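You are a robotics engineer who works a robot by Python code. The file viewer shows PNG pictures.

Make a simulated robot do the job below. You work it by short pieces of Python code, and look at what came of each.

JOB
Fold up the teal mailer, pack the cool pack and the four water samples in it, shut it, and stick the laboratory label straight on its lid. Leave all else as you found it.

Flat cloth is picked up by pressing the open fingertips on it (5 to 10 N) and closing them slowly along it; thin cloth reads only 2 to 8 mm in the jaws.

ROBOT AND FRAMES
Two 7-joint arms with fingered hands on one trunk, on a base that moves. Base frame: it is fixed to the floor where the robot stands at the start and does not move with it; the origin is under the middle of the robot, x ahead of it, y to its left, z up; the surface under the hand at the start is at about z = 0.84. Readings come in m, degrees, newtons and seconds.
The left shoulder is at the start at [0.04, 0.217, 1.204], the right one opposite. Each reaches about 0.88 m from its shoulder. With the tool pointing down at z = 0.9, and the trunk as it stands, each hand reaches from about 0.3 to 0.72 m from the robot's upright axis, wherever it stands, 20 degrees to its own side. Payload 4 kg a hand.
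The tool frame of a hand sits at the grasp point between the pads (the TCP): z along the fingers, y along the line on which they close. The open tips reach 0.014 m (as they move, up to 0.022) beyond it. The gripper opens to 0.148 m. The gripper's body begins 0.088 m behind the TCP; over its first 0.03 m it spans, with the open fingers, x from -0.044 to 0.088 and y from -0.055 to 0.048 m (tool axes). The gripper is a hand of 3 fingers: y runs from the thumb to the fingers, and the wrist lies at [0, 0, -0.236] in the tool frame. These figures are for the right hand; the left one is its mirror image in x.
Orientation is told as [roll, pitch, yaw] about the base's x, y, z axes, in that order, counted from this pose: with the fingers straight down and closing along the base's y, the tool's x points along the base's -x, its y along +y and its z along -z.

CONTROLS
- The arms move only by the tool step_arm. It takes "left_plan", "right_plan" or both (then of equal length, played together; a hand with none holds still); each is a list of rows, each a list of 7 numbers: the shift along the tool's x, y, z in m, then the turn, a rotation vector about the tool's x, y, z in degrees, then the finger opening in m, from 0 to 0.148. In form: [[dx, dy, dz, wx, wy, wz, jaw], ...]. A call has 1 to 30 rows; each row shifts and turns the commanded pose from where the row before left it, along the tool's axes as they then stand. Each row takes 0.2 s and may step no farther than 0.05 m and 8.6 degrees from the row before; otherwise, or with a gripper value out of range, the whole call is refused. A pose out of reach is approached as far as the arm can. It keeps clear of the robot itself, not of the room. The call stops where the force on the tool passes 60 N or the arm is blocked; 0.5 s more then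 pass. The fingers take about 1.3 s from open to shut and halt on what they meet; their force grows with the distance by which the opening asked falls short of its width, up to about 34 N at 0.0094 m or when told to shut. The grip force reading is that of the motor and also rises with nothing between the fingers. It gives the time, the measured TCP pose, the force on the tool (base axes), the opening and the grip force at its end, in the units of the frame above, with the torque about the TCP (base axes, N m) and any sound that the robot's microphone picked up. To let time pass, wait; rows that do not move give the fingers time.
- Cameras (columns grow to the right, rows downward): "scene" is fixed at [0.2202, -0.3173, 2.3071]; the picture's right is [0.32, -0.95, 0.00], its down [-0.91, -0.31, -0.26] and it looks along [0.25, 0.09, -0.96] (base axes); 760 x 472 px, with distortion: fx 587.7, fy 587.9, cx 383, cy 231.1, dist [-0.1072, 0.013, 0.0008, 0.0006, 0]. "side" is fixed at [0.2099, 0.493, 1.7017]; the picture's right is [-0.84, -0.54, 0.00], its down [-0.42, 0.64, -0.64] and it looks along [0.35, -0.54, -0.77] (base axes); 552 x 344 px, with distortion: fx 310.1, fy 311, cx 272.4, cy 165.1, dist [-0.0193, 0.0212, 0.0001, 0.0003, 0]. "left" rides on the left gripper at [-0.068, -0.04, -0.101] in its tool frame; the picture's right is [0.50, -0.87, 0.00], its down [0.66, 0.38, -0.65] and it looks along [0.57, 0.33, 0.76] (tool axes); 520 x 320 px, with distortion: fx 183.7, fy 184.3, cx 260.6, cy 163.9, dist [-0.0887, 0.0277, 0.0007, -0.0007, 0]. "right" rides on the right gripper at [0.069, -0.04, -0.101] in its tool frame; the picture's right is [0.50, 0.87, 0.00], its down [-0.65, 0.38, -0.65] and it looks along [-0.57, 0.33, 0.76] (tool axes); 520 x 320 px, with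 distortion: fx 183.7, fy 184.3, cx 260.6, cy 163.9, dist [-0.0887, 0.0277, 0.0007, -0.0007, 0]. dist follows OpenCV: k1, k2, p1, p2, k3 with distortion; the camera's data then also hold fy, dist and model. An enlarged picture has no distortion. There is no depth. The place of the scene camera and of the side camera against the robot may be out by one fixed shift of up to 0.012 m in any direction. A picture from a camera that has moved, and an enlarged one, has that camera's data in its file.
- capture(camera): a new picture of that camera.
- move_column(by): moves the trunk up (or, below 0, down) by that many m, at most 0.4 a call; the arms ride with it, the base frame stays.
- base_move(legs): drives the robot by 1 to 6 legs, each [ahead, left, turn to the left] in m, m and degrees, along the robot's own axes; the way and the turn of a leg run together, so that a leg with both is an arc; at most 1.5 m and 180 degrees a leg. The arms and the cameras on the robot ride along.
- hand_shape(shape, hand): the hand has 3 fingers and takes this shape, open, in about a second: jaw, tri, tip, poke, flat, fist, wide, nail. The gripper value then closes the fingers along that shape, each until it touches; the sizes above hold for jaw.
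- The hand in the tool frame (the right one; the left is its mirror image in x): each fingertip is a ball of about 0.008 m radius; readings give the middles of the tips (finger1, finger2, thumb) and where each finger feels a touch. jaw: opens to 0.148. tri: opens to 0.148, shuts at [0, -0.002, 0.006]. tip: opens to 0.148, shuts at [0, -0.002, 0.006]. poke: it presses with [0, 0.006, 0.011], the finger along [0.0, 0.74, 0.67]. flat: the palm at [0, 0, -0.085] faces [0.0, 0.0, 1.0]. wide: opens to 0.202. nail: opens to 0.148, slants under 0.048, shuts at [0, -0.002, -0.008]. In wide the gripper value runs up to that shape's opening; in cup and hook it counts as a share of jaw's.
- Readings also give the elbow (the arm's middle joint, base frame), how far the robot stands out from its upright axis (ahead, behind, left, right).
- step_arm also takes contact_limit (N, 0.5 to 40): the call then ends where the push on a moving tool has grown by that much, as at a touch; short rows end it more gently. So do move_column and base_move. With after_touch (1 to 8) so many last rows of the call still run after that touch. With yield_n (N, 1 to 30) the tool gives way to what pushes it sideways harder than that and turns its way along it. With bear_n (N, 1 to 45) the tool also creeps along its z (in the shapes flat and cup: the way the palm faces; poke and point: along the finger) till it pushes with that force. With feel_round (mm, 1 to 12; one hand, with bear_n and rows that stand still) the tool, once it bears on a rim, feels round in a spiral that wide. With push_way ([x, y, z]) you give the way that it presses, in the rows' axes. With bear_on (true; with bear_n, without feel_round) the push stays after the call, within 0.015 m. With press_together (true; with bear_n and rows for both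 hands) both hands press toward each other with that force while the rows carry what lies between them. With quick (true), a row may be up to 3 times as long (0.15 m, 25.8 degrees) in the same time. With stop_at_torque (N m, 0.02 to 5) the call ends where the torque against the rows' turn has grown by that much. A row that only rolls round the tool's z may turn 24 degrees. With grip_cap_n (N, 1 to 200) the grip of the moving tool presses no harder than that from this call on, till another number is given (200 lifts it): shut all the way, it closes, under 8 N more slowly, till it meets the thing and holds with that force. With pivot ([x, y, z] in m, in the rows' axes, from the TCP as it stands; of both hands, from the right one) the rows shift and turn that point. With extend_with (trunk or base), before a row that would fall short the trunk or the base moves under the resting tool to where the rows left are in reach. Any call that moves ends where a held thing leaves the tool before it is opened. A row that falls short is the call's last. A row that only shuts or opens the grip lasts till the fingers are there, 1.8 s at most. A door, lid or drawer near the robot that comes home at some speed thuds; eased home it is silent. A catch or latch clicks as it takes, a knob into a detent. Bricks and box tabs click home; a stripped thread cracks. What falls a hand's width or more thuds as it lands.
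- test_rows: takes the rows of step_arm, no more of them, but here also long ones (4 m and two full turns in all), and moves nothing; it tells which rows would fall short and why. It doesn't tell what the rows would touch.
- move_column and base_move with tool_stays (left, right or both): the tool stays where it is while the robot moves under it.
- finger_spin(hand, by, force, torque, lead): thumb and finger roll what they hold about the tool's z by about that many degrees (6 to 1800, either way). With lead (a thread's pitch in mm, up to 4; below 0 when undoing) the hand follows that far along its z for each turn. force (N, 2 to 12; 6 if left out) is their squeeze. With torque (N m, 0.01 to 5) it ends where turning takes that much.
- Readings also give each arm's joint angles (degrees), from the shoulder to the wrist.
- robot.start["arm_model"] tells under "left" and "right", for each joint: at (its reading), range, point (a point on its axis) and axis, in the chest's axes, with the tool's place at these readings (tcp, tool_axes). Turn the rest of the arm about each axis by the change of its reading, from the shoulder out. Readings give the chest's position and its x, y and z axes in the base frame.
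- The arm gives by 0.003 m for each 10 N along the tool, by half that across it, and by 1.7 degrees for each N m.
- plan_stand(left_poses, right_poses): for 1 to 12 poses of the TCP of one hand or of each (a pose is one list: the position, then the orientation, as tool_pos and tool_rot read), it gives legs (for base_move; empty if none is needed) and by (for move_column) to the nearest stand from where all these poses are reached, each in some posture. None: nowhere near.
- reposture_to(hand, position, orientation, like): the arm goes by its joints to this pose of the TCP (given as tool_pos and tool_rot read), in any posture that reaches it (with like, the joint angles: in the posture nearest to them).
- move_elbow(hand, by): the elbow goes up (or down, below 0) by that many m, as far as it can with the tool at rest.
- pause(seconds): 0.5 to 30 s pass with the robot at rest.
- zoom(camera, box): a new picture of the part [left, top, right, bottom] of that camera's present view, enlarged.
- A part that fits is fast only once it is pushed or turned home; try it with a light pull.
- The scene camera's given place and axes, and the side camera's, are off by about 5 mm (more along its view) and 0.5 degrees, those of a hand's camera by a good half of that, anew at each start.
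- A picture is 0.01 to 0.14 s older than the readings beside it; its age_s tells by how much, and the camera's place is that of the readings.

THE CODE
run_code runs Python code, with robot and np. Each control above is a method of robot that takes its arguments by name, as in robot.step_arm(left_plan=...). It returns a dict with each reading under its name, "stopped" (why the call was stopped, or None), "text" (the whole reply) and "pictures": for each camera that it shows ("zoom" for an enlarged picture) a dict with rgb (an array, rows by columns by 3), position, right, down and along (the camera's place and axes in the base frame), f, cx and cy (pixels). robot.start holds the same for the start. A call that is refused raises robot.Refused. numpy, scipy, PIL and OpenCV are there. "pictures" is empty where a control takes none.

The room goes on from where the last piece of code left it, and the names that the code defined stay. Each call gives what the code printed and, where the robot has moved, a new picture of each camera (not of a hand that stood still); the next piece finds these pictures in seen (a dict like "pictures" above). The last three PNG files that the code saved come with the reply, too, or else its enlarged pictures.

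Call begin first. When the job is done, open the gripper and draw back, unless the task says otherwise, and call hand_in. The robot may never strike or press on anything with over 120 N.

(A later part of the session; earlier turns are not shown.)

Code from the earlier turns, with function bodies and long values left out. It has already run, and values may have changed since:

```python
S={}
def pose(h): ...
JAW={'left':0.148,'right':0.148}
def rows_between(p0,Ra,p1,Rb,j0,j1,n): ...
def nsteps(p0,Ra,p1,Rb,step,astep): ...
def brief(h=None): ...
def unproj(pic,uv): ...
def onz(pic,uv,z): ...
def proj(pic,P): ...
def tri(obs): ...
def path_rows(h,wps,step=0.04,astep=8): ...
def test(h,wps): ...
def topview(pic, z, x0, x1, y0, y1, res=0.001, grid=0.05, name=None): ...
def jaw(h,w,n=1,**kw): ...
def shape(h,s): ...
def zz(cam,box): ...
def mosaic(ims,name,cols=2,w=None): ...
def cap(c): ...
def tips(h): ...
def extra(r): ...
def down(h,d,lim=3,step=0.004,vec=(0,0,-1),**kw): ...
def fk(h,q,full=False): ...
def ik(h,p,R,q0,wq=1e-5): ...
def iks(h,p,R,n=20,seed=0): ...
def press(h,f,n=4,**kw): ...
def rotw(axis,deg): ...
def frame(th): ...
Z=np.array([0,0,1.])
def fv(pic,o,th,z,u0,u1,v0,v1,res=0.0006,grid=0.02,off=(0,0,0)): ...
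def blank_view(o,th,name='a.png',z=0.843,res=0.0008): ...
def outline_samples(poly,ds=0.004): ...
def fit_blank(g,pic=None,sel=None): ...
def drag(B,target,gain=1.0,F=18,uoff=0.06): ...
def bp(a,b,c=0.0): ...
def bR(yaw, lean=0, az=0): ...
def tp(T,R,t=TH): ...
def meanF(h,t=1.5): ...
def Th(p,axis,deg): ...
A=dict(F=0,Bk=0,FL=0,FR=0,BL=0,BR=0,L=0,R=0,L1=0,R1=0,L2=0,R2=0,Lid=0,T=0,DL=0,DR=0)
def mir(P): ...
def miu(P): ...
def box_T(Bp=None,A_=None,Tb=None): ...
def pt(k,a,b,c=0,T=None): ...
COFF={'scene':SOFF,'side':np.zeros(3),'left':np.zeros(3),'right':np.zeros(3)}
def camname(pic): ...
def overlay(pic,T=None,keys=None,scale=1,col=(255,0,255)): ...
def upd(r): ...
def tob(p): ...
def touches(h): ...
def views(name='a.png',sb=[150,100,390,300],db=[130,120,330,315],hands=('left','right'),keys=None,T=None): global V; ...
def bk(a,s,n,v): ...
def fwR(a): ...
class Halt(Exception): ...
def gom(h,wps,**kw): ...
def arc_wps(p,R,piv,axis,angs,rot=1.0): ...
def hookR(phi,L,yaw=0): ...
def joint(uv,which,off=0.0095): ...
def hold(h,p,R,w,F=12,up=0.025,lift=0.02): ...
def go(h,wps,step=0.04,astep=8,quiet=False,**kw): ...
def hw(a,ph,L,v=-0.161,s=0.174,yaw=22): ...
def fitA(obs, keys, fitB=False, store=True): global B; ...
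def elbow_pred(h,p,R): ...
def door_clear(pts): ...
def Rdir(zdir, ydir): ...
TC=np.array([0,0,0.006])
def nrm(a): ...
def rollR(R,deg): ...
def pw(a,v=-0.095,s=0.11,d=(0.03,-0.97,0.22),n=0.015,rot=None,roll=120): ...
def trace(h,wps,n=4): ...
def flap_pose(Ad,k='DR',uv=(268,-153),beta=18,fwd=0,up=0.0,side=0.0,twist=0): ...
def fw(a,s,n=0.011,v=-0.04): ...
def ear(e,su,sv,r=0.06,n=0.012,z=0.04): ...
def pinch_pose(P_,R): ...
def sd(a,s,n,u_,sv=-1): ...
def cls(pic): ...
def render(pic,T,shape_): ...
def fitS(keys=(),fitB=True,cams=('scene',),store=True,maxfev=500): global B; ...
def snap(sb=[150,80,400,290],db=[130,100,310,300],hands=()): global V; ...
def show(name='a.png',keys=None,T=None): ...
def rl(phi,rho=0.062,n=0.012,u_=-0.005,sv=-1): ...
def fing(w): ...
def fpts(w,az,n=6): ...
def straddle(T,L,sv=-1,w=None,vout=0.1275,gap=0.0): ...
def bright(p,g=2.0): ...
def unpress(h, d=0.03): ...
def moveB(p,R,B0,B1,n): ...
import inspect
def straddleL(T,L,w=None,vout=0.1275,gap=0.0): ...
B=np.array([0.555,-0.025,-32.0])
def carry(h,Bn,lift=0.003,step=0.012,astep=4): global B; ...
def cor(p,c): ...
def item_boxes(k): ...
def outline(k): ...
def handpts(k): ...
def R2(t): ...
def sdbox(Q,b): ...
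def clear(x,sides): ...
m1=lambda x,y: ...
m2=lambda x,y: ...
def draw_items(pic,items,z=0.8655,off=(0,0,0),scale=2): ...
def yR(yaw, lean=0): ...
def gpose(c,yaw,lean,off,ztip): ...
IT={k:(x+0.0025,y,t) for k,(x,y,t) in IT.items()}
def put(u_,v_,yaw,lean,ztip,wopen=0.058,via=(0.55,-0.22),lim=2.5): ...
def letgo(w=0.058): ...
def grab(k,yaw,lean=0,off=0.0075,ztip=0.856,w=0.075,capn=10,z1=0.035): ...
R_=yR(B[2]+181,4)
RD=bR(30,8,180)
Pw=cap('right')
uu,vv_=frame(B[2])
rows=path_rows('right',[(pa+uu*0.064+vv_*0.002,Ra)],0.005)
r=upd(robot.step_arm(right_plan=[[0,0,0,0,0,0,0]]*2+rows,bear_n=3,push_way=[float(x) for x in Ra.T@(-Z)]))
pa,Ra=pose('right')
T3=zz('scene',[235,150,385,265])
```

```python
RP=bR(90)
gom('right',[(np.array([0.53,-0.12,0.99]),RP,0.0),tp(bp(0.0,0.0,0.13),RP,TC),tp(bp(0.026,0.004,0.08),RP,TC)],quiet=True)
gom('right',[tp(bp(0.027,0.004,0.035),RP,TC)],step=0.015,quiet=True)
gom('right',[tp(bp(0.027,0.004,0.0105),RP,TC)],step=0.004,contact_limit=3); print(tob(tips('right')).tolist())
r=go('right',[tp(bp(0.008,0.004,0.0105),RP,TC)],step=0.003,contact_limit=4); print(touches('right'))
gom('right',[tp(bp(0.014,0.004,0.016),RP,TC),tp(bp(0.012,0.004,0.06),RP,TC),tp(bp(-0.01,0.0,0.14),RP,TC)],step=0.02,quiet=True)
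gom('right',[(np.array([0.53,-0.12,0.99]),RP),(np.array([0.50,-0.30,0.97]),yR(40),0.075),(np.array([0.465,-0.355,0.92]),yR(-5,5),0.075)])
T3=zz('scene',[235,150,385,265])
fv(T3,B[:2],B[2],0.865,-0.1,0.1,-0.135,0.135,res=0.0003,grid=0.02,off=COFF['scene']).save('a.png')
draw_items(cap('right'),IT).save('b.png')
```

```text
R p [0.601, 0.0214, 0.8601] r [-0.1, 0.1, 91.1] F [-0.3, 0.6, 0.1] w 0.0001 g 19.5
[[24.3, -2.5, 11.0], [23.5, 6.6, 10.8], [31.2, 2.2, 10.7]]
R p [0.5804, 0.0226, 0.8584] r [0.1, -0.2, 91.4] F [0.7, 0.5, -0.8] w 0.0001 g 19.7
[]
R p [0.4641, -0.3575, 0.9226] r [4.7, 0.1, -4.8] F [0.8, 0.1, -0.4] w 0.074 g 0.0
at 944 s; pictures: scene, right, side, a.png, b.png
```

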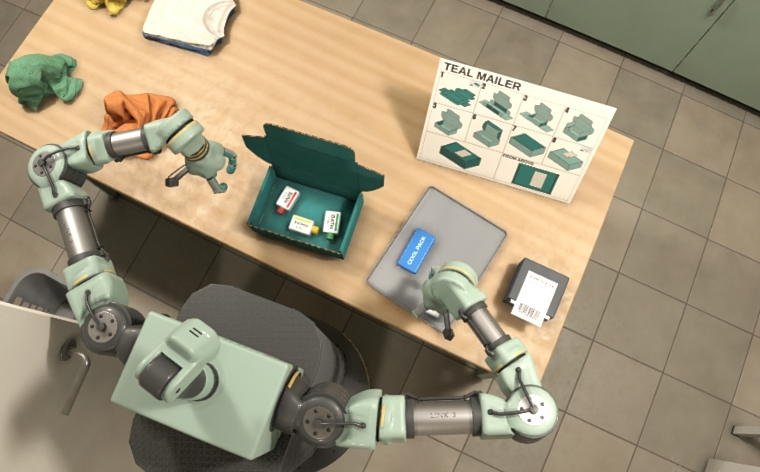

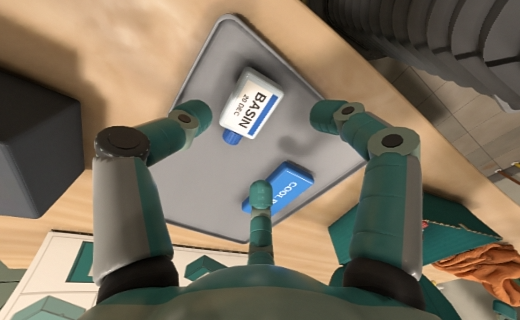

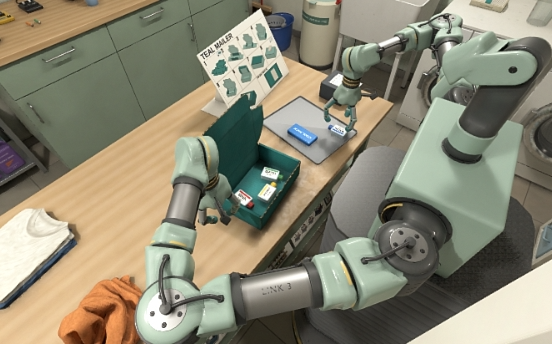

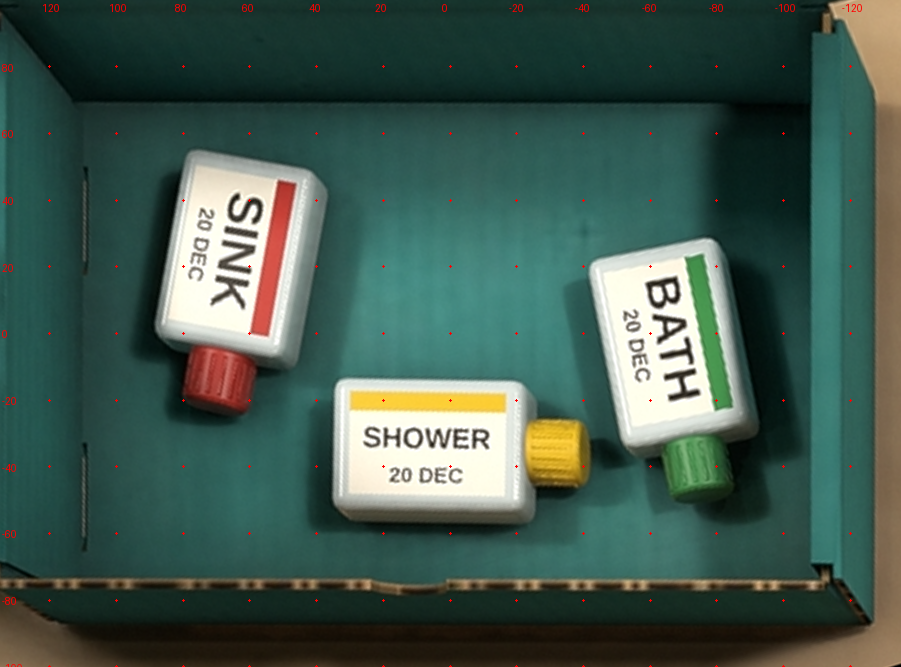

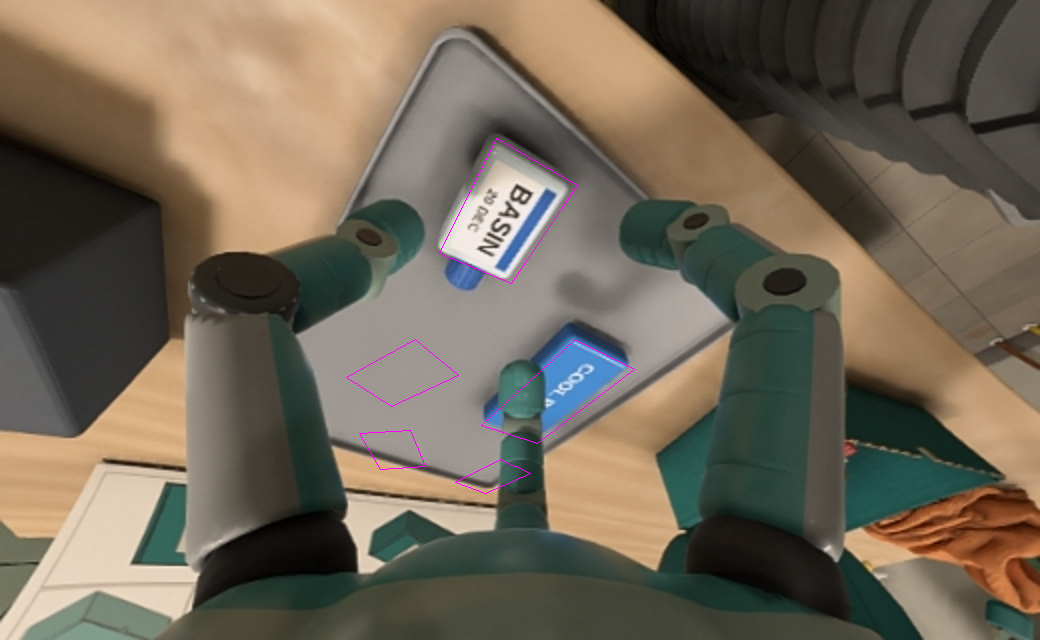

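```python
IT['BASIN']=(0.4605,-0.3645,-4)
g=grab('BASIN',-4,lean=5,off=0.0095,ztip=0.857,w=0.074)
R_=yR(B[2]-90,5)
r=test('right',[(np.array([0.52,-0.28,0.97]),yR(-45,5)),(np.array([0.55,-0.22,0.985]),R_),(bp(-0.01,-0.0,0.14),R_),(bp(0.04,-0.0,0.018),R_)])
```

```text
STOPPED: stopped in row 5 (right hand): the force on the tool changed by as much as was asked; the commanded pose now lies on the row's line, as far along as the tool got
[[-160.5, -347.7, 9.0], None, None]
Traceback (most recent call last):
  File "code142", line 3, in <module>
    g=grab('BASIN',-4,lean=5,off=0.0095,ztip=0.857,w=0.074)
  File "code134", line 9, in grab
    gom('right',[(g[0],g[1],w)],step=0.004,contact_limit=4,quiet=True)
    ~~~^^^^^^^^^^^^^^^^^^^^^^^^^^^^^^^^^^^^^^^^^^^^^^^^^^^^^^^^^^^^^^^
  File "code33", line 6, in gom
    print(touches(h)); raise Halt(r['stopped'])
                       ^^^^^^^^^^^^^^^^^^^^^^^^
Halt: stopped in row 5 (right hand): the force on the tool changed by as much as was asked; the commanded pose now lies on the row's line, as far along as the tool got
at 947 s; pictures: scene, right, side
```

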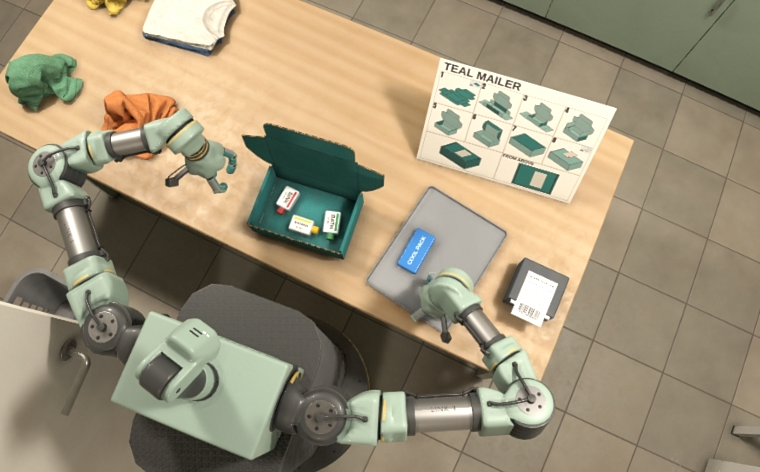

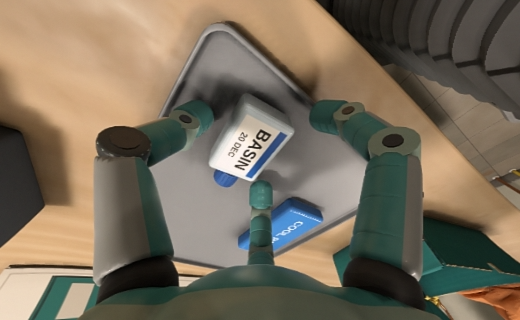

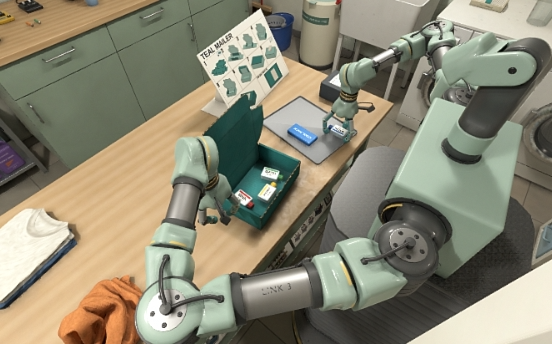

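```python
g=gpose(IT['BASIN'],-4,5,0.0095,0.857); print((pose('right')[0]-g[0])*1000)
pa,Ra=pose('right')
gom('right',[(g[0]+Z*0.003,g[1],0.074,2)],quiet=True); jaw('right',0.062,2)
r=go('right',[(g[0]+Z*0.0005,g[1],0.062,2)],contact_limit=3); print((pose('right')[0]-g[0])*1000,S['right_touch'])
r=jaw('right',0.0,3,grip_cap_n=10)
for i in range(4):
    if S['right_gripper_force']>8: break
    r=jaw('right',0.0,3)
brief('right'); print(S['right_fingertips'],S['right_touch'])
pa,Ra=pose('right')
gom('right',[(pa+Z*0.025,Ra)],step=0.01); print(S['right_fingertips'],S['right_touch'])
R_=yR(B[2]-90,5)
r=test('right',[(np.array([0.52,-0.28,0.97]),yR(-45,5)),(np.array([0.55,-0.22,0.985]),R_),(bp(-0.01,-0.0,0.14),R_),(bp(0.04,-0.0,0.018),R_)])
```

```text
[-0.22620844  0.24480214  1.72283181]
R p [0.4607, -0.3546, 0.865] r [4.8, -0.2, -4.2] F [-0.1, 0.3, 0.2] w 0.0613 g 0.1
[-0.42620844  0.94480214  2.02283181] None
R p [0.4607, -0.3547, 0.8655] r [4.9, -0.2, -4.1] F [0.2, 1.1, 0.2] w 0.0436 g 9.6
[[0.0213, 0.0118, 0.0039], [-0.0253, 0.0173, 0.004], [0.0002, -0.0281, 0.0055]] [[0.0151, 0.0102, 0.0035], [-0.0223, 0.0128, 0.0047], [-0.0028, -0.0226, 0.0061]]
R p [0.4594, -0.3539, 0.8899] r [4.9, -0.2, -4.1] F [-0.7, -0.6, -1.1] w 0.0431 g 9.7
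[[0.02, 0.0122, 0.0048], [-0.0262, 0.0148, 0.0049], [-0.0001, -0.0285, 0.005]] [[0.0146, 0.0103, 0.0045], [-0.0237, 0.0111, 0.0049], [-0.0025, -0.0243, 0.0057]]
every row is in reach
right fingertips at the last pose, as now bent (base frame): [[0.627, 0.039, 0.857], [0.631, -0.006, 0.857], [0.587, 0.019, 0.853]]
at 953 s; pictures: scene, right, side
```

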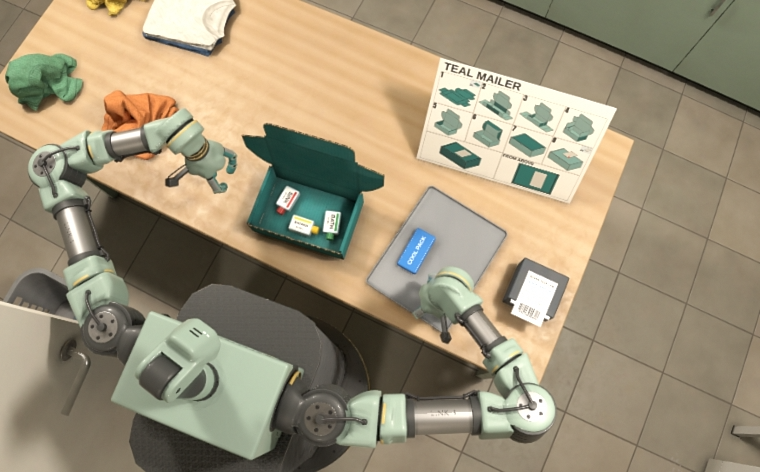

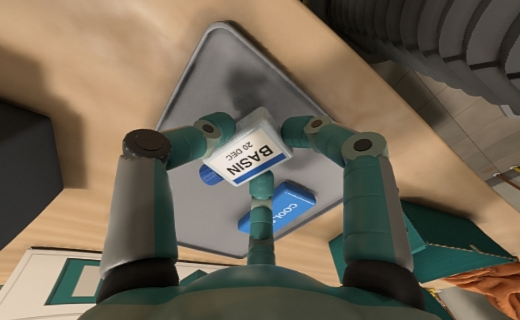

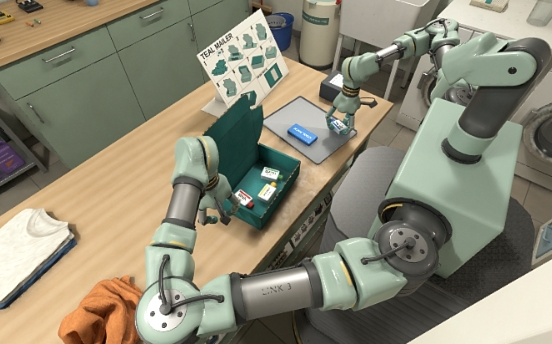

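```python
pa,Ra=pose('right')
gom('right',[(pa+Z*0.04,Ra),(np.array([0.52,-0.28,0.97]),yR(-45,5))],step=0.03,quiet=True)
r=put(0.039,0.010,-95,5,0.0135)
```

```text
held 0.0406 [[0.0153, 0.0102, 0.0047], [-0.0242, 0.0109, 0.0052], [-0.0018, -0.0237, 0.0063]]
STOPPED: stopped in row 7 (right hand): the force on the tool changed by as much as was asked; the commanded pose now lies on the row's line, as far along as the tool got
R p [0.6125, 0.0306, 0.8634] r [5.0, 0.1, -93.7] F [0.0, 0.3, 1.4] w 0.0407 g 10.4
tips [[54.0, 30.1, 16.6], [53.6, -17.1, 16.5], [12.0, 13.0, 12.3]] [[50.1, 24.4, 15.8], [47.8, -14.7, 16.3], [16.8, 10.9, 12.4]]
at 966 s; pictures: scene, right, side
```

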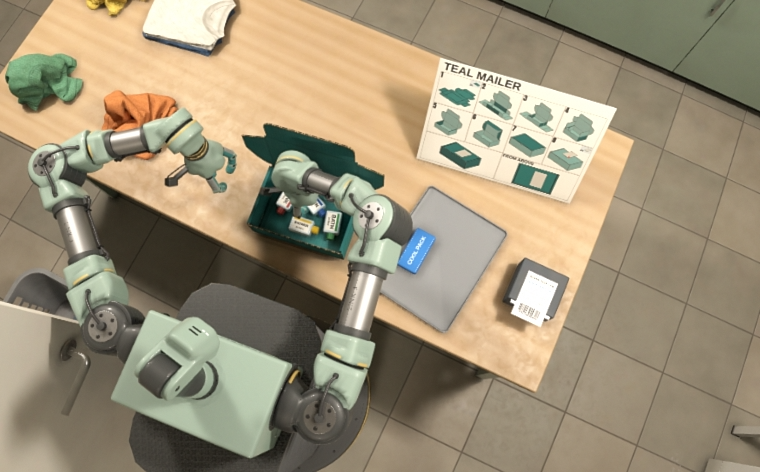

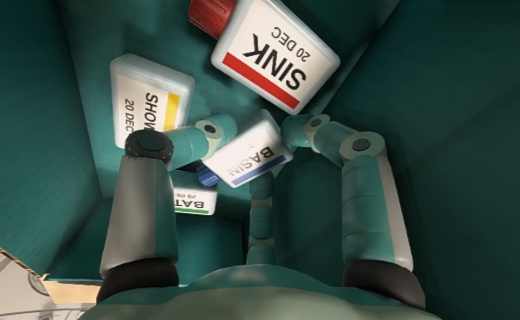

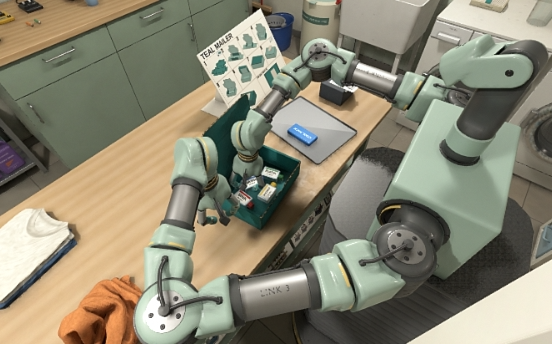

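```python
letgo(0.053)
pa,Ra=pose('right')
gom('right',[(np.r_[bp(-0.02,-0.02)[:2],0.985],Ra),(np.array([0.54,-0.2,0.985]),yR(-60),0.10),(np.array([0.573,-0.265,0.93]),yR(-10.6),0.10)])
T3=zz('scene',[235,150,385,265])
fv(T3,B[:2],B[2],0.865,-0.1,0.1,-0.135,0.135,res=0.0003,grid=0.02,off=COFF['scene']).save('a.png')
g=grab('CP',-10.6,lean=0,off=0.0115,ztip=0.8545,w=0.102,capn=14)
```

```text
R p [0.612, 0.03, 0.8627] r [5.1, 0.0, -93.6] F [-0.4, -0.1, 0.2] w 0.0528 g 0.1
[] None
[]
R p [0.5746, -0.266, 0.9283] r [0.2, 0.5, -10.7] F [-0.5, 0.0, -0.5] w 0.0982 g 0.0
err [-1.2 -0.6  0.1]
R p [0.575, -0.2647, 0.8603] r [-0.5, -0.1, -10.7] F [-0.1, 0.1, -0.5] w 0.0654 g 13.8
[[0.0231, 0.0181, 0.0029], [-0.0252, 0.019, 0.0028], [0.0013, -0.0465, 0.0062]] [[0.0232, 0.0136, 0.0031], [-0.0246, 0.0133, 0.0031], [-0.0004, -0.0411, 0.0055]]
R p [0.5743, -0.2651, 0.8844] r [-0.4, -0.1, -10.7] F [0.0, 0.1, -0.1] w 0.0632 g 14.2
[[0.0221, 0.0195, 0.0042], [-0.0228, 0.0182, 0.0042], [0.0013, -0.0465, 0.0062]] [[0.022, 0.014, 0.0039], [-0.0235, 0.0132, 0.0037], [-0.0003, -0.0412, 0.0065]]
at 981 s; pictures: scene, right, side, a.png
```

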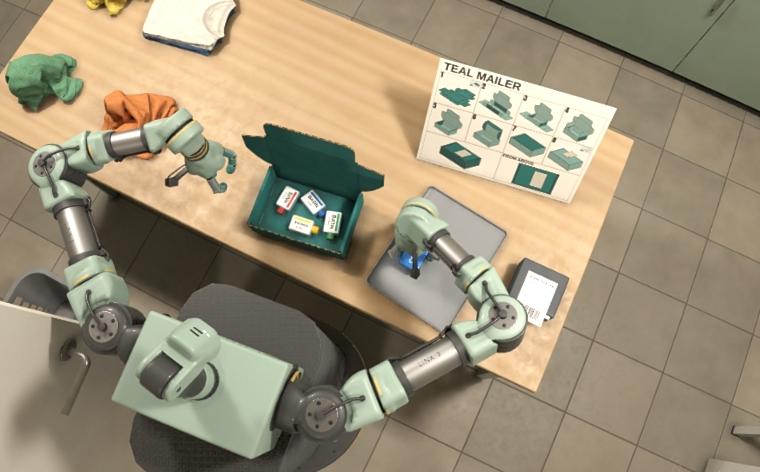

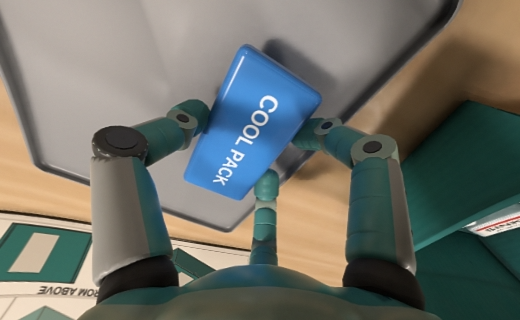

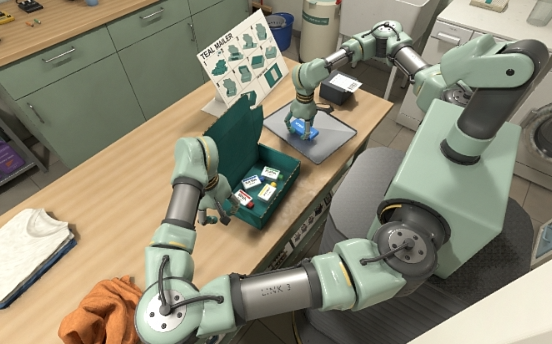

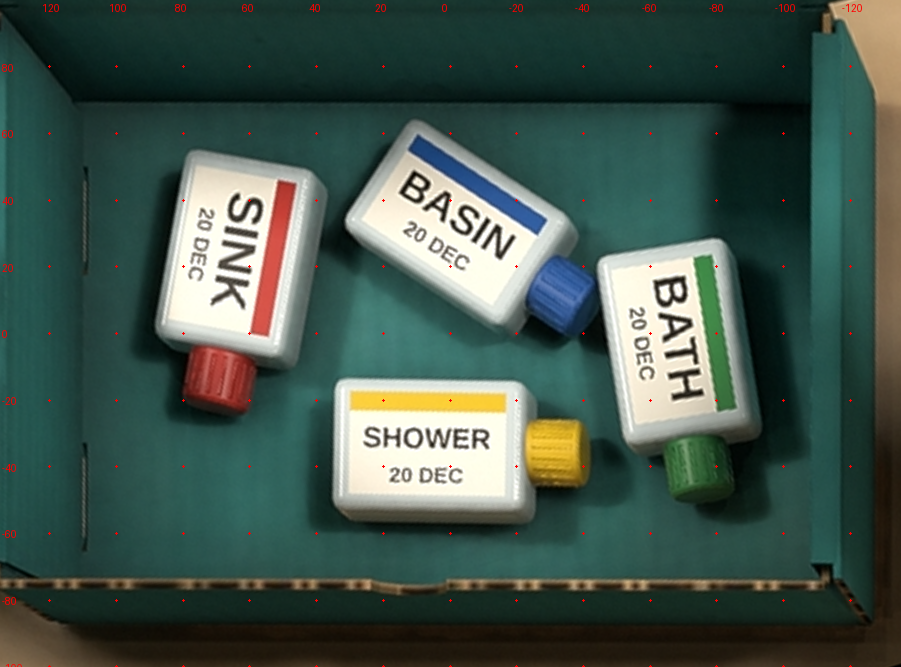

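```python
r=put(-0.010,0.002,90,0,0.0325)
letgo(0.088)
pa,Ra=pose('right')
gom('right',[(np.array([0.52,-0.10,0.99]),Ra),(np.array([0.50,-0.28,1.0]),yR(40),0.06)])
T3=zz('scene',[235,150,385,265])
fv(T3,B[:2],B[2],0.883,-0.1,0.1,-0.135,0.135,res=0.0003,grid=0.02,off=COFF['scene']).save('a.png')
snap([190,90,430,300],[140,80,320,270]); fitS(['Lid']); show('b.png')
```

```text
held 0.0641 [[0.0227, 0.0119, 0.0046], [-0.0236, 0.0125, 0.0044], [-0.0004, -0.0435, 0.0058]]
R p [0.5648, 0.0207, 0.8791] r [-0.2, -0.2, 91.3] F [0.1, 0.1, 0.2] w 0.0648 g 14.4
tips [[-26.1, -20.6, 31.9], [-24.5, 26.4, 32.1], [39.3, 1.4, 30.2]] [[-20.7, -19.8, 32.4], [-19.4, 26.1, 31.8], [34.3, 1.6, 30.2]]
R p [0.5647, 0.0206, 0.8787] r [-0.2, -0.2, 91.3] F [0.2, -1.0, 0.0] w 0.0882 g 0.0
[] None
[]
R p [0.501, -0.2785, 1.0006] r [-0.2, 0.1, 40.2] F [0.2, 0.4, 0.0] w 0.0577 g 0.2
B [0.5736 0.019  1.2912] {'Lid': -2.2}
at 999 s; pictures: scene, right, side, a.png, b.png
```

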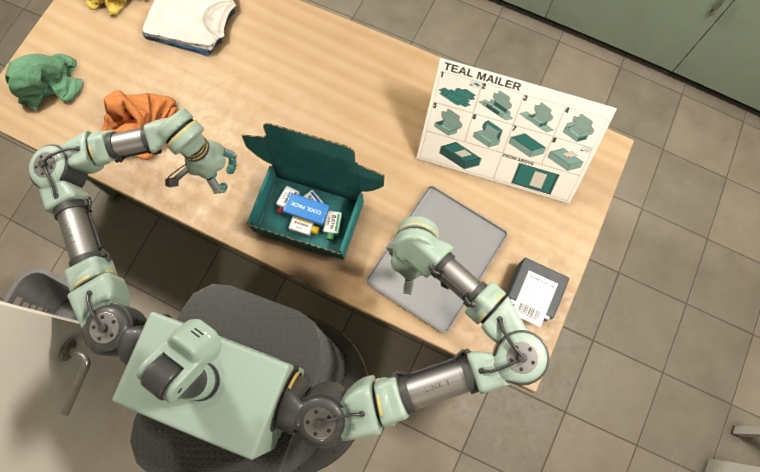

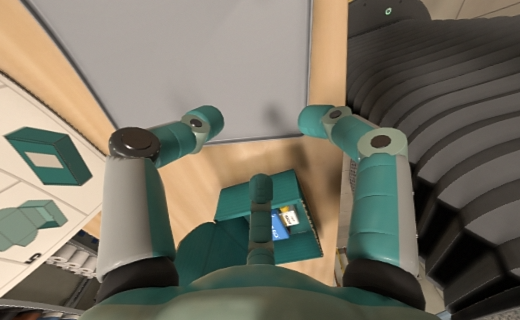

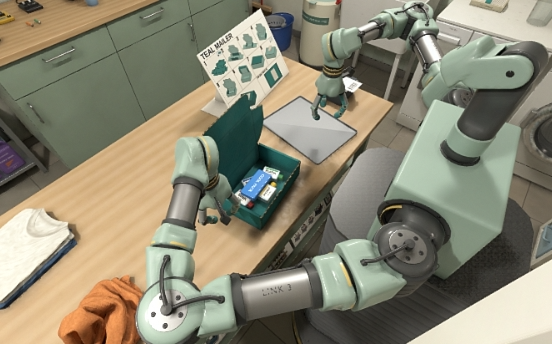

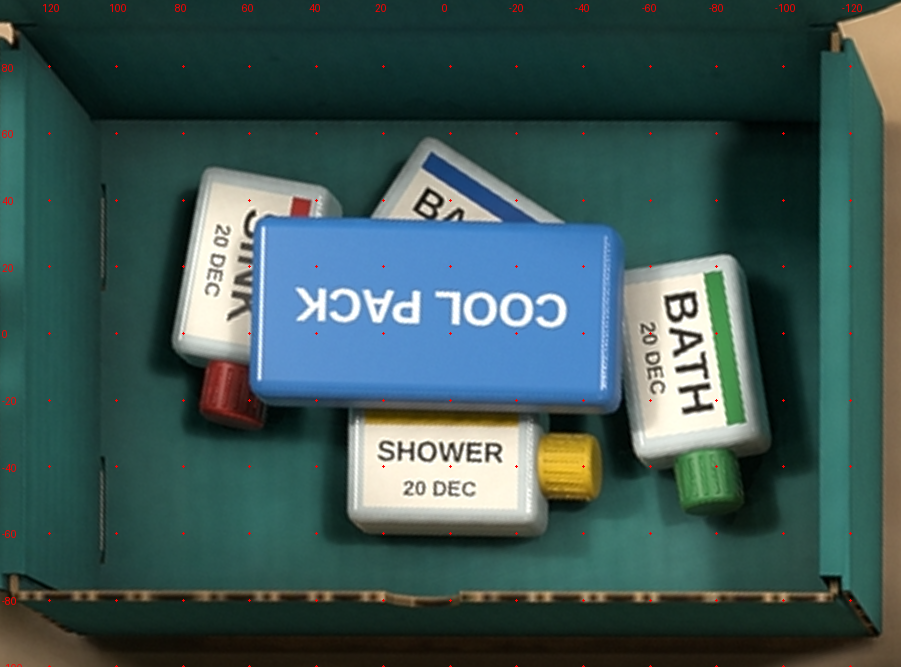

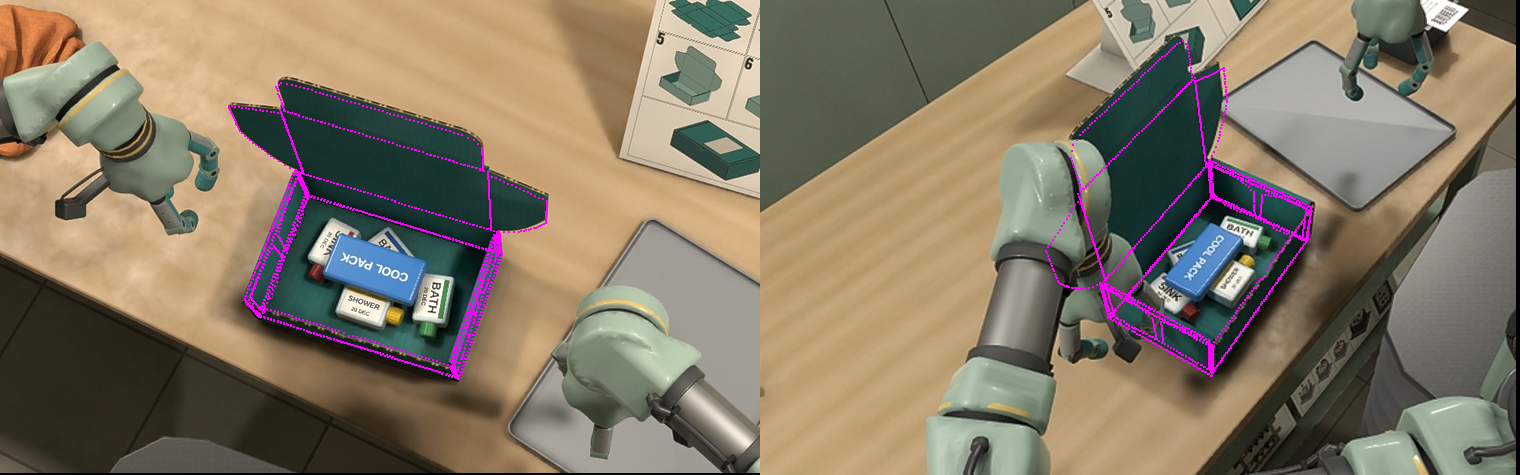

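```python
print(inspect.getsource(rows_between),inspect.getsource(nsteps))
def go2(WL,WR,step=0.03,astep=7,quiet=False,**kw):
    st={h:[*pose(h),JAW[h]] for h in('left','right')}; rows={'left':[],'right':[]}
    for wl,wr in zip(WL,WR):
        n=max(nsteps(st[h][0],st[h][1],w[0],w[1],step,astep) for h,w in(('left',wl),('right',wr)))
        n=max([n]+[w[3] for w in(wl,wr) if len(w)>3])
        for h,w in(('left',wl),('right',wr)):
            j=w[2] if len(w)>2 and w[2] is not None else st[h][2]
            rows[h]+=rows_between(st[h][0],st[h][1],np.array(w[0]),w[1],st[h][2],j,n); st[h]=[np.array(w[0]),w[1],j]
    for i in range(0,len(rows['left']),30):
        r=upd(robot.step_arm(left_plan=rows['left'][i:i+30],right_plan=rows['right'][i:i+30],**kw))
        for h in rows: JAW[h]=rows[h][i:i+30][-1][6]
        for l in r['text'].split('\n'):
            if any(k in l for k in('short','leant','sound','heard','click','thud','clear of')): print('!!',l)
        if r['stopped']: print('STOPPED:',r['stopped']);break
    if not quiet: brief()
    return r
def dpose(k,dl,dh,lam=None,beta=28,uv=(264,161),up=0.0,side=0.0,out=0):
    # pinch point on the flap folded by dl, hand turned as for a fold of dh
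    sg=1 if k=='DL' else -1; a={} if lam is None else {'Lid':lam}
    P_=pt(k,uv[0],sg*uv[1],-1.5,box_T(None,{k:dl,**a}))
    es,ev,en=box_T(None,{k:dh,**a})[k][:3,:3].T
    z=-(np.cos(np.radians(beta))*es+sg*np.sin(np.radians(beta))*ev)
    R_=np.stack([np.cross(en,z),en,z],1)
    R_=rotw(frame(B[2])[0],-sg*out)@R_
    return (P_-z*up+en*side-R_@np.array([0,-0.002,0.006]),R_)
DP=[(0,0,0),(8,14,0),(20,28,0),(35,42,0),(50,54,0),(65,65,0),(80,76,0),(95,86,2),(108,93,4)]
for k,h in(('DL','left'),('DR','right')):
    W=[dpose(k,a,b,out=o) for a,b,o in DP]
    test(h,[dpose(k,0,0,up=0.05,side=0.008)]+W)
    for w in W[::2]:
        e,q,err=elbow_pred(h,*w); print(tob(w[0]),tob(w[0]-w[1][:,2]*0.236),round(door_clear(e),3) if h=='left' else '',q.round())
```

```text
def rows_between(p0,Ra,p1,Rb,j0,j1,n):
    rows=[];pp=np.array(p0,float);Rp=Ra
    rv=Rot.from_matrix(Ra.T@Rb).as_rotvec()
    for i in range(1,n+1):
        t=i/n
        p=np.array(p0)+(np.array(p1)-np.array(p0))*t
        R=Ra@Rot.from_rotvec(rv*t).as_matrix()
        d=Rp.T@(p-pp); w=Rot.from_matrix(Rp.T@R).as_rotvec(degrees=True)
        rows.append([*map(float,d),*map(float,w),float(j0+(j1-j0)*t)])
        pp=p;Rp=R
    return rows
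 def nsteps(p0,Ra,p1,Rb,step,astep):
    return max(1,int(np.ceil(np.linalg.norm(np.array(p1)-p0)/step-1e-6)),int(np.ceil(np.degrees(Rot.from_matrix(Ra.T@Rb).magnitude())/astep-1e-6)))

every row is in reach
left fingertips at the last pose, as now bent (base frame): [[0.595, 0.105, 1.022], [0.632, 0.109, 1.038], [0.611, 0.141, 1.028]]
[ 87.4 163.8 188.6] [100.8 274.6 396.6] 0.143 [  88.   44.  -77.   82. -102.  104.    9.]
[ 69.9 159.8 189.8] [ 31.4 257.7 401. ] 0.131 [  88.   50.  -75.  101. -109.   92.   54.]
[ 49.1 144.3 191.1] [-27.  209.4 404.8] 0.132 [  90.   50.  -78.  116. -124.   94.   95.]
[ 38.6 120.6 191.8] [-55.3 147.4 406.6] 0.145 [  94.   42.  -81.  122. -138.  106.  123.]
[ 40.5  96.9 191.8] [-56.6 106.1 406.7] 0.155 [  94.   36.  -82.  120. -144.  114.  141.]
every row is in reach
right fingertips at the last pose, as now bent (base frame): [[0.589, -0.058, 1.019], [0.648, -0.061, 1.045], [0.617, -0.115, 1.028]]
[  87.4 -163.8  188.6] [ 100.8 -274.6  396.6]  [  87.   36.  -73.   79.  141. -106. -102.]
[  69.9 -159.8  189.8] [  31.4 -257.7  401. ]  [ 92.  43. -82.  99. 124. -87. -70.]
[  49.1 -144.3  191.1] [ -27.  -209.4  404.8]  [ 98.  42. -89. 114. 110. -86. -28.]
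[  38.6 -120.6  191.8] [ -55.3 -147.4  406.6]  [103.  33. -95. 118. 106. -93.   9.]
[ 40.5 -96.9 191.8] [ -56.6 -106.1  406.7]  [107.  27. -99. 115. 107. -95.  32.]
at 999 s; pictures: scene, side
```

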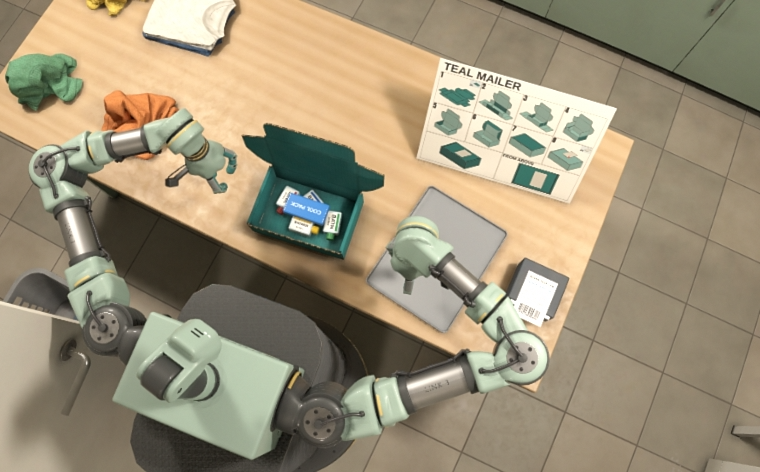

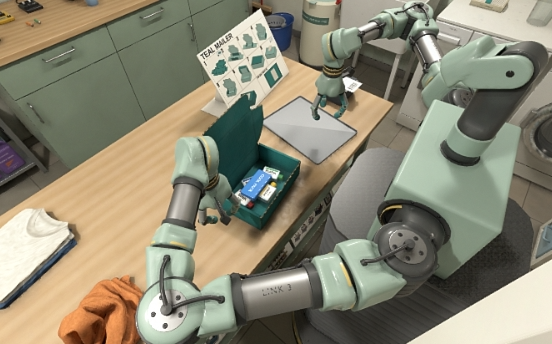

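```python
gl=dpose('DL',0,0,up=0.06,side=0.008); gr=dpose('DR',0,0,up=0.06,side=0.008)
go2([(bp(-0.01,0.22,0.25),bR(130,15,90),0.05),(gl[0],gl[1],0.05)],[(bp(-0.01,-0.24,0.25),bR(70,15,-90),0.05),(gr[0],gr[1],0.05)])
snap([190,70,430,280],[140,60,340,270],['left','right'])
show(keys=['Lid','T','DL','DR','Bk'])
```

```text
L p [0.6496, 0.2152, 1.085] r [4.3, 28.0, 93.3] F [0.1, -0.6, 0.0] w 0.0479 g 0.1
R p [0.6601, -0.1752, 1.0873] r [3.9, -27.8, 89.2] F [-0.1, 0.5, -0.5] w 0.049 g 0.0
at 1003 s; pictures: scene, right, left, side, a.png
```

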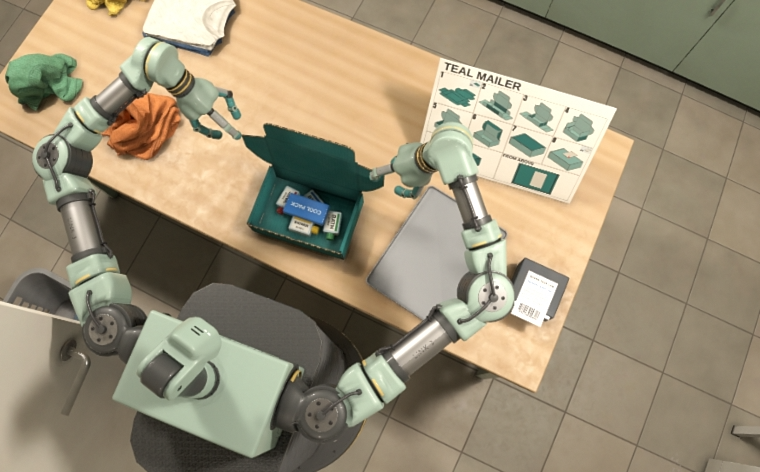

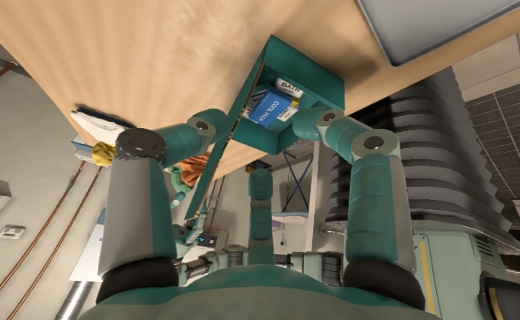

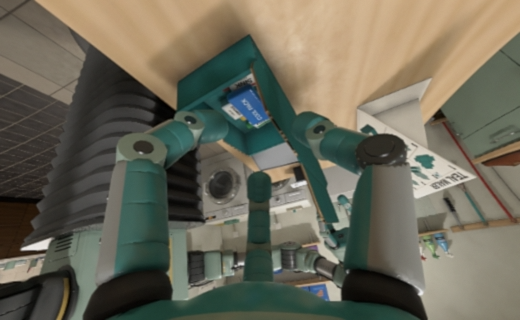

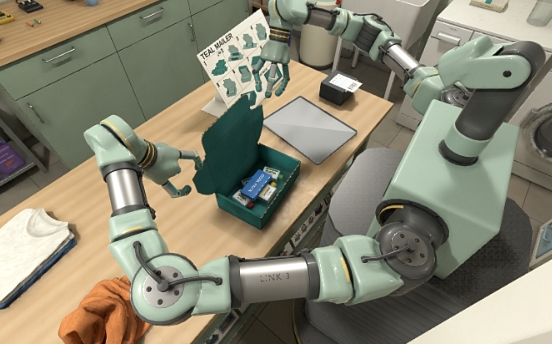

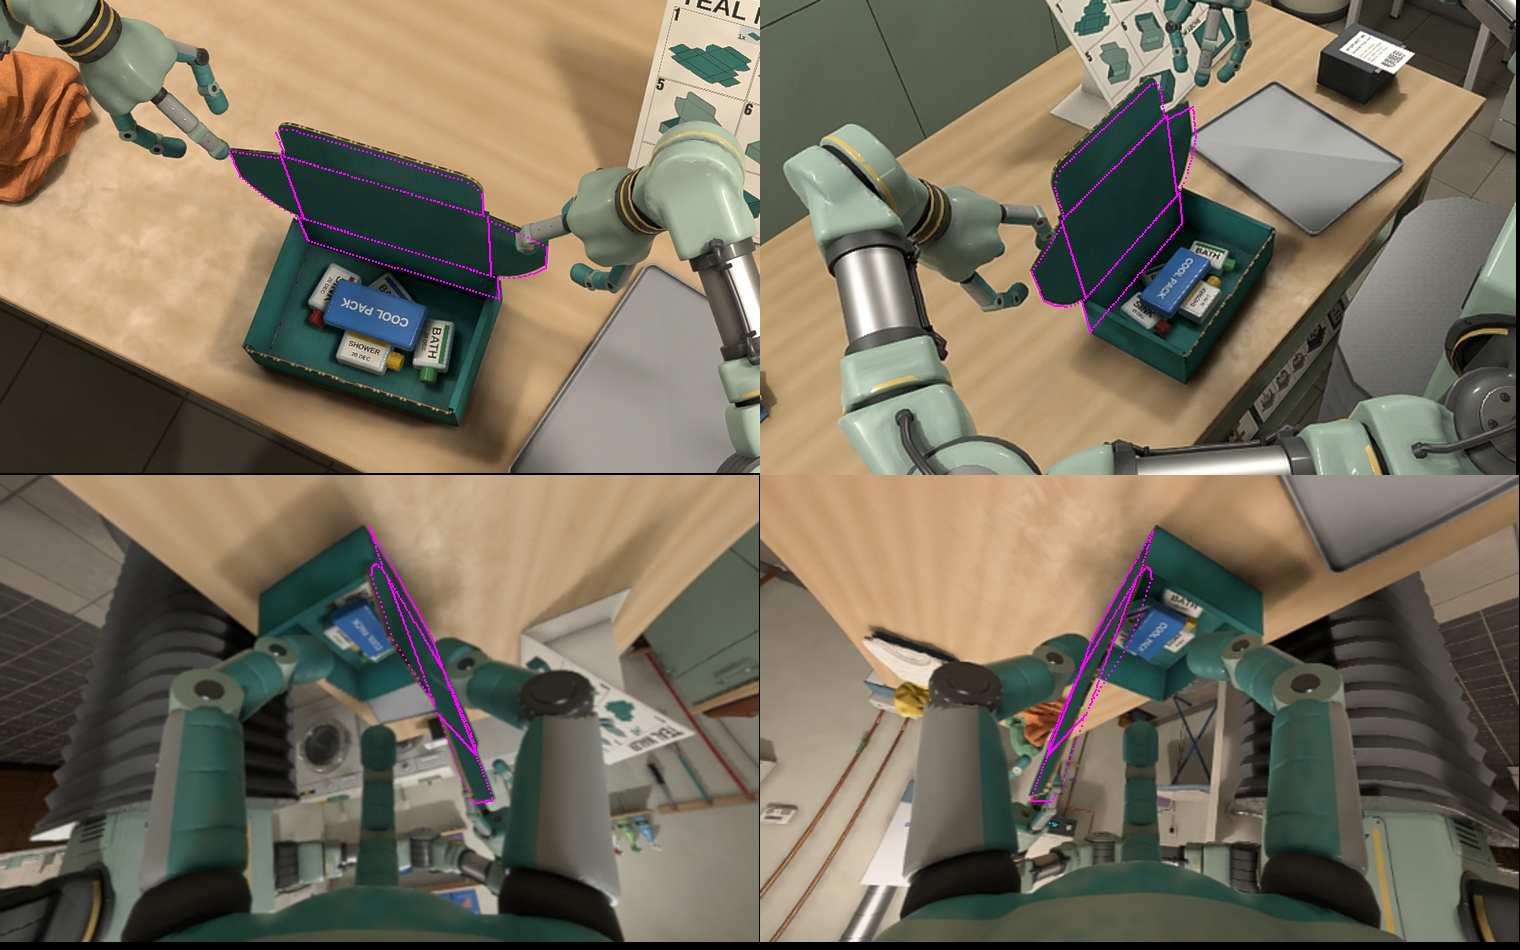

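```python
gl=dpose('DL',0,0,side=0.007); gr=dpose('DR',-4,-4,side=0.007)
r=go2([(gl[0],gl[1],0.05)],[(gr[0],gr[1],0.05)],step=0.01,contact_limit=3)
print(touches('left'),touches('right'))
gl=dpose('DL',0,0); gr=dpose('DR',-4,-4)
r=go2([(gl[0],gl[1],0.0,8),(gl[0],gl[1],0.0,4)],[(gr[0],gr[1],0.0),(gr[0],gr[1],0.0)],grip_cap_n=26)
print(touches('left'),touches('right'))
snap([190,70,430,280],[140,60,340,270],['left','right'])
show(keys=['Lid','T','DL','DR','Bk'])
```

```text
L p [0.6519, 0.1834, 1.033] r [4.3, 28.0, 93.3] F [0.5, 0.0, 0.5] w 0.0479 g 0.1
R p [0.6616, -0.142, 1.0323] r [4.2, -28.1, 93.3] F [-0.1, -0.2, -0.3] w 0.049 g 0.0
[] []
L p [0.6562, 0.185, 1.0313] r [3.9, 27.8, 93.1] F [0.3, 1.1, 2.1] w 0.016 g 25.8
R p [0.6671, -0.1425, 1.0312] r [4.2, -28.1, 93.3] F [-0.8, -0.6, -0.6] w 0.0142 g 25.7
[None, None, [91.6, 162.8, 186.3]] [None, None, [94.3, -162.5, 185.7]]
at 1011 s; pictures: scene, right, left, side, a.png
```

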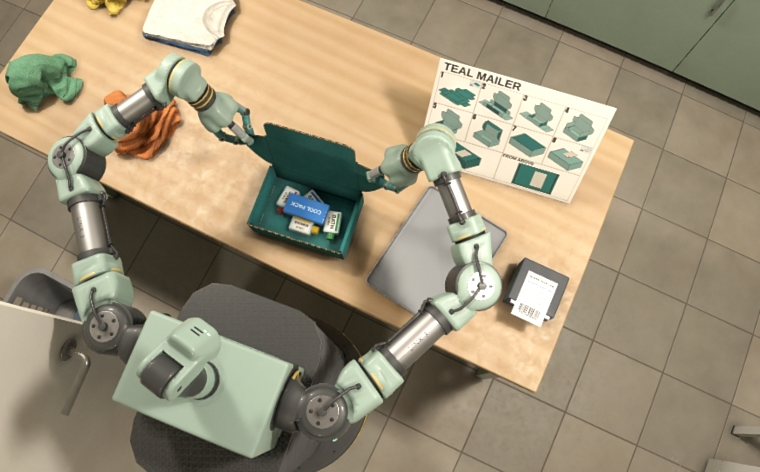

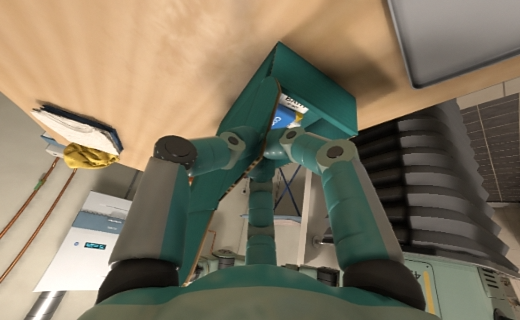

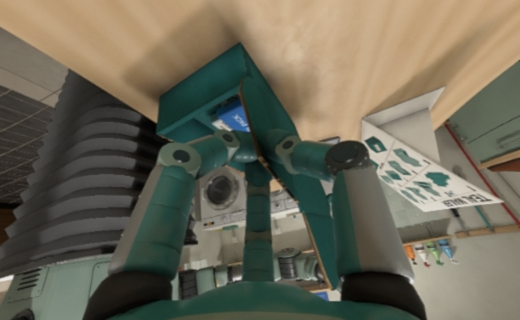

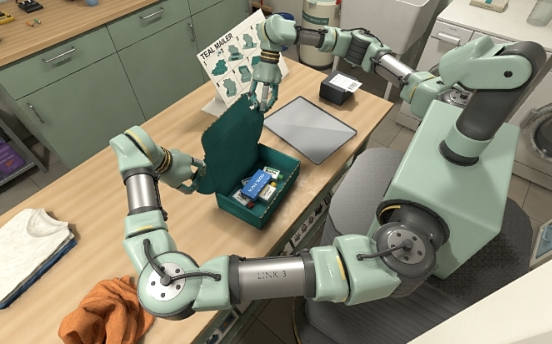

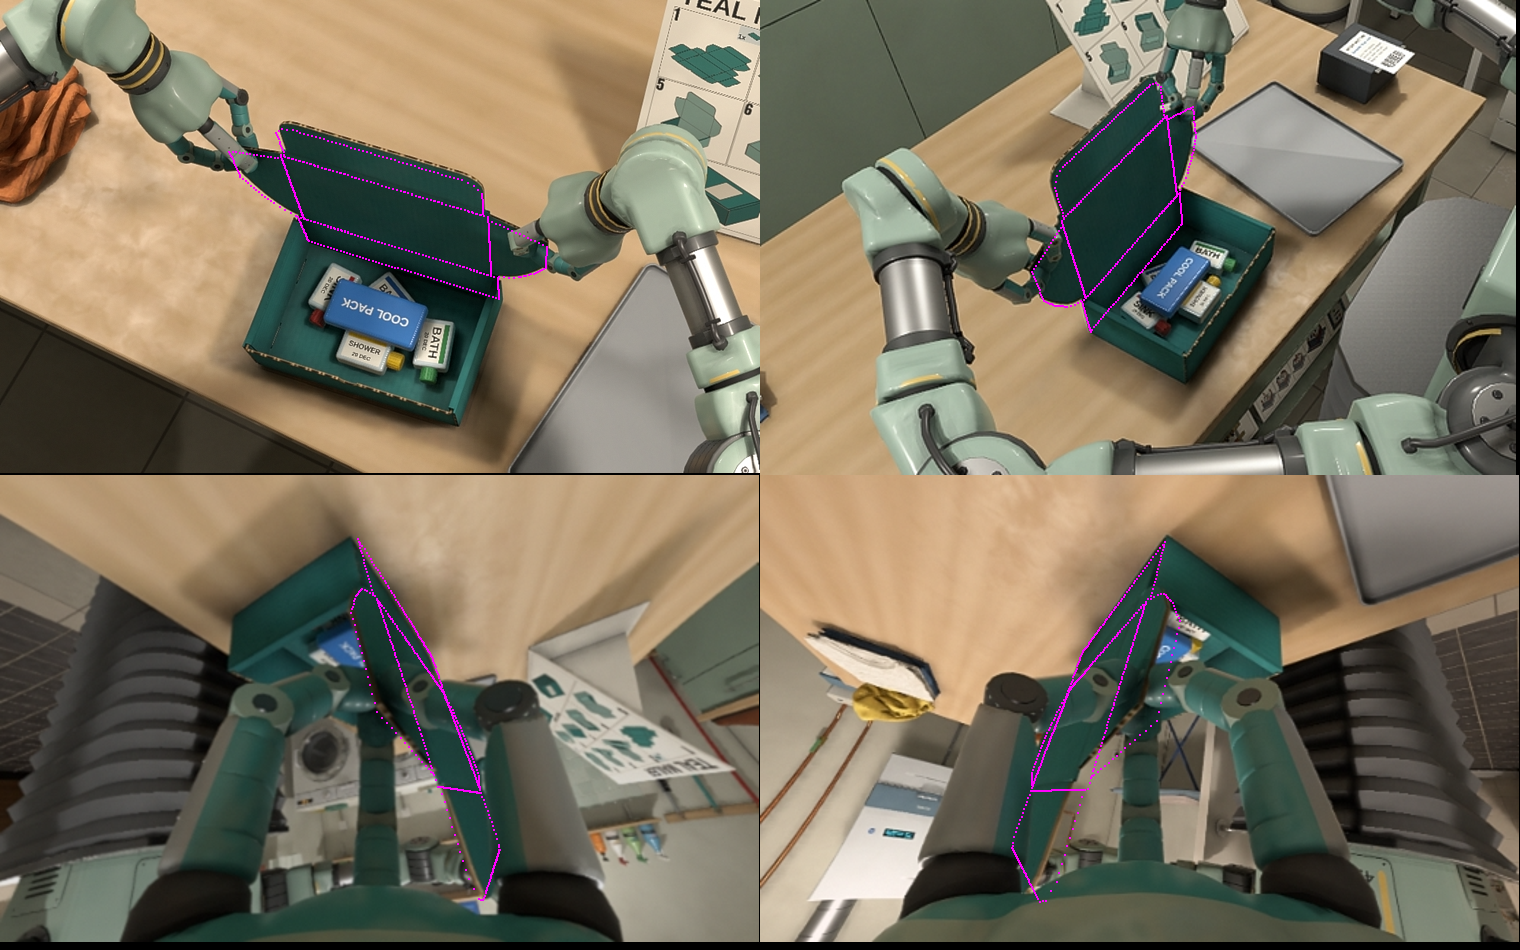

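```python
DP=[(8,14,0),(20,28,0),(35,42,0),(50,54,0),(65,65,0),(80,76,0),(95,86,2),(106,92,4)]
def swing(L_):
    return go2([dpose('DL',a,b,out=o) for a,b,o in L_],[dpose('DR',a,b,out=o) for a,b,o in L_],step=0.005,astep=4)
r=swing(DP[:2]); r=swing(DP[2:4]); print(touches('left'),touches('right'))
A.update(DL=50,DR=50)
snap([190,70,430,280],[140,60,340,270],['left','right'])
show(keys=['Lid','T','DL','DR','Bk','base'])
```

```text
L p [0.6403, 0.1805, 1.0327] r [4.0, 26.6, 120.7] F [-0.3, 0.5, 1.2] w 0.0144 g 25.7
R p [0.6474, -0.1373, 1.0315] r [4.0, -26.3, 61.7] F [-0.7, 0.4, 0.6] w 0.0141 g 26.0
L p [0.6193, 0.164, 1.0339] r [2.1, 25.0, 146.7] F [-0.4, 3.3, 0.6] w 0.0144 g 25.9
R p [0.625, -0.1249, 1.0344] r [2.7, -25.2, 35.8] F [-0.4, -3.3, -1.6] w 0.0133 g 26.7
[None, None, [52.9, 149.0, 187.9]] [None, None, [51.6, -149.1, 187.9]]
at 1015 s; pictures: scene, right, left, side, a.png
```

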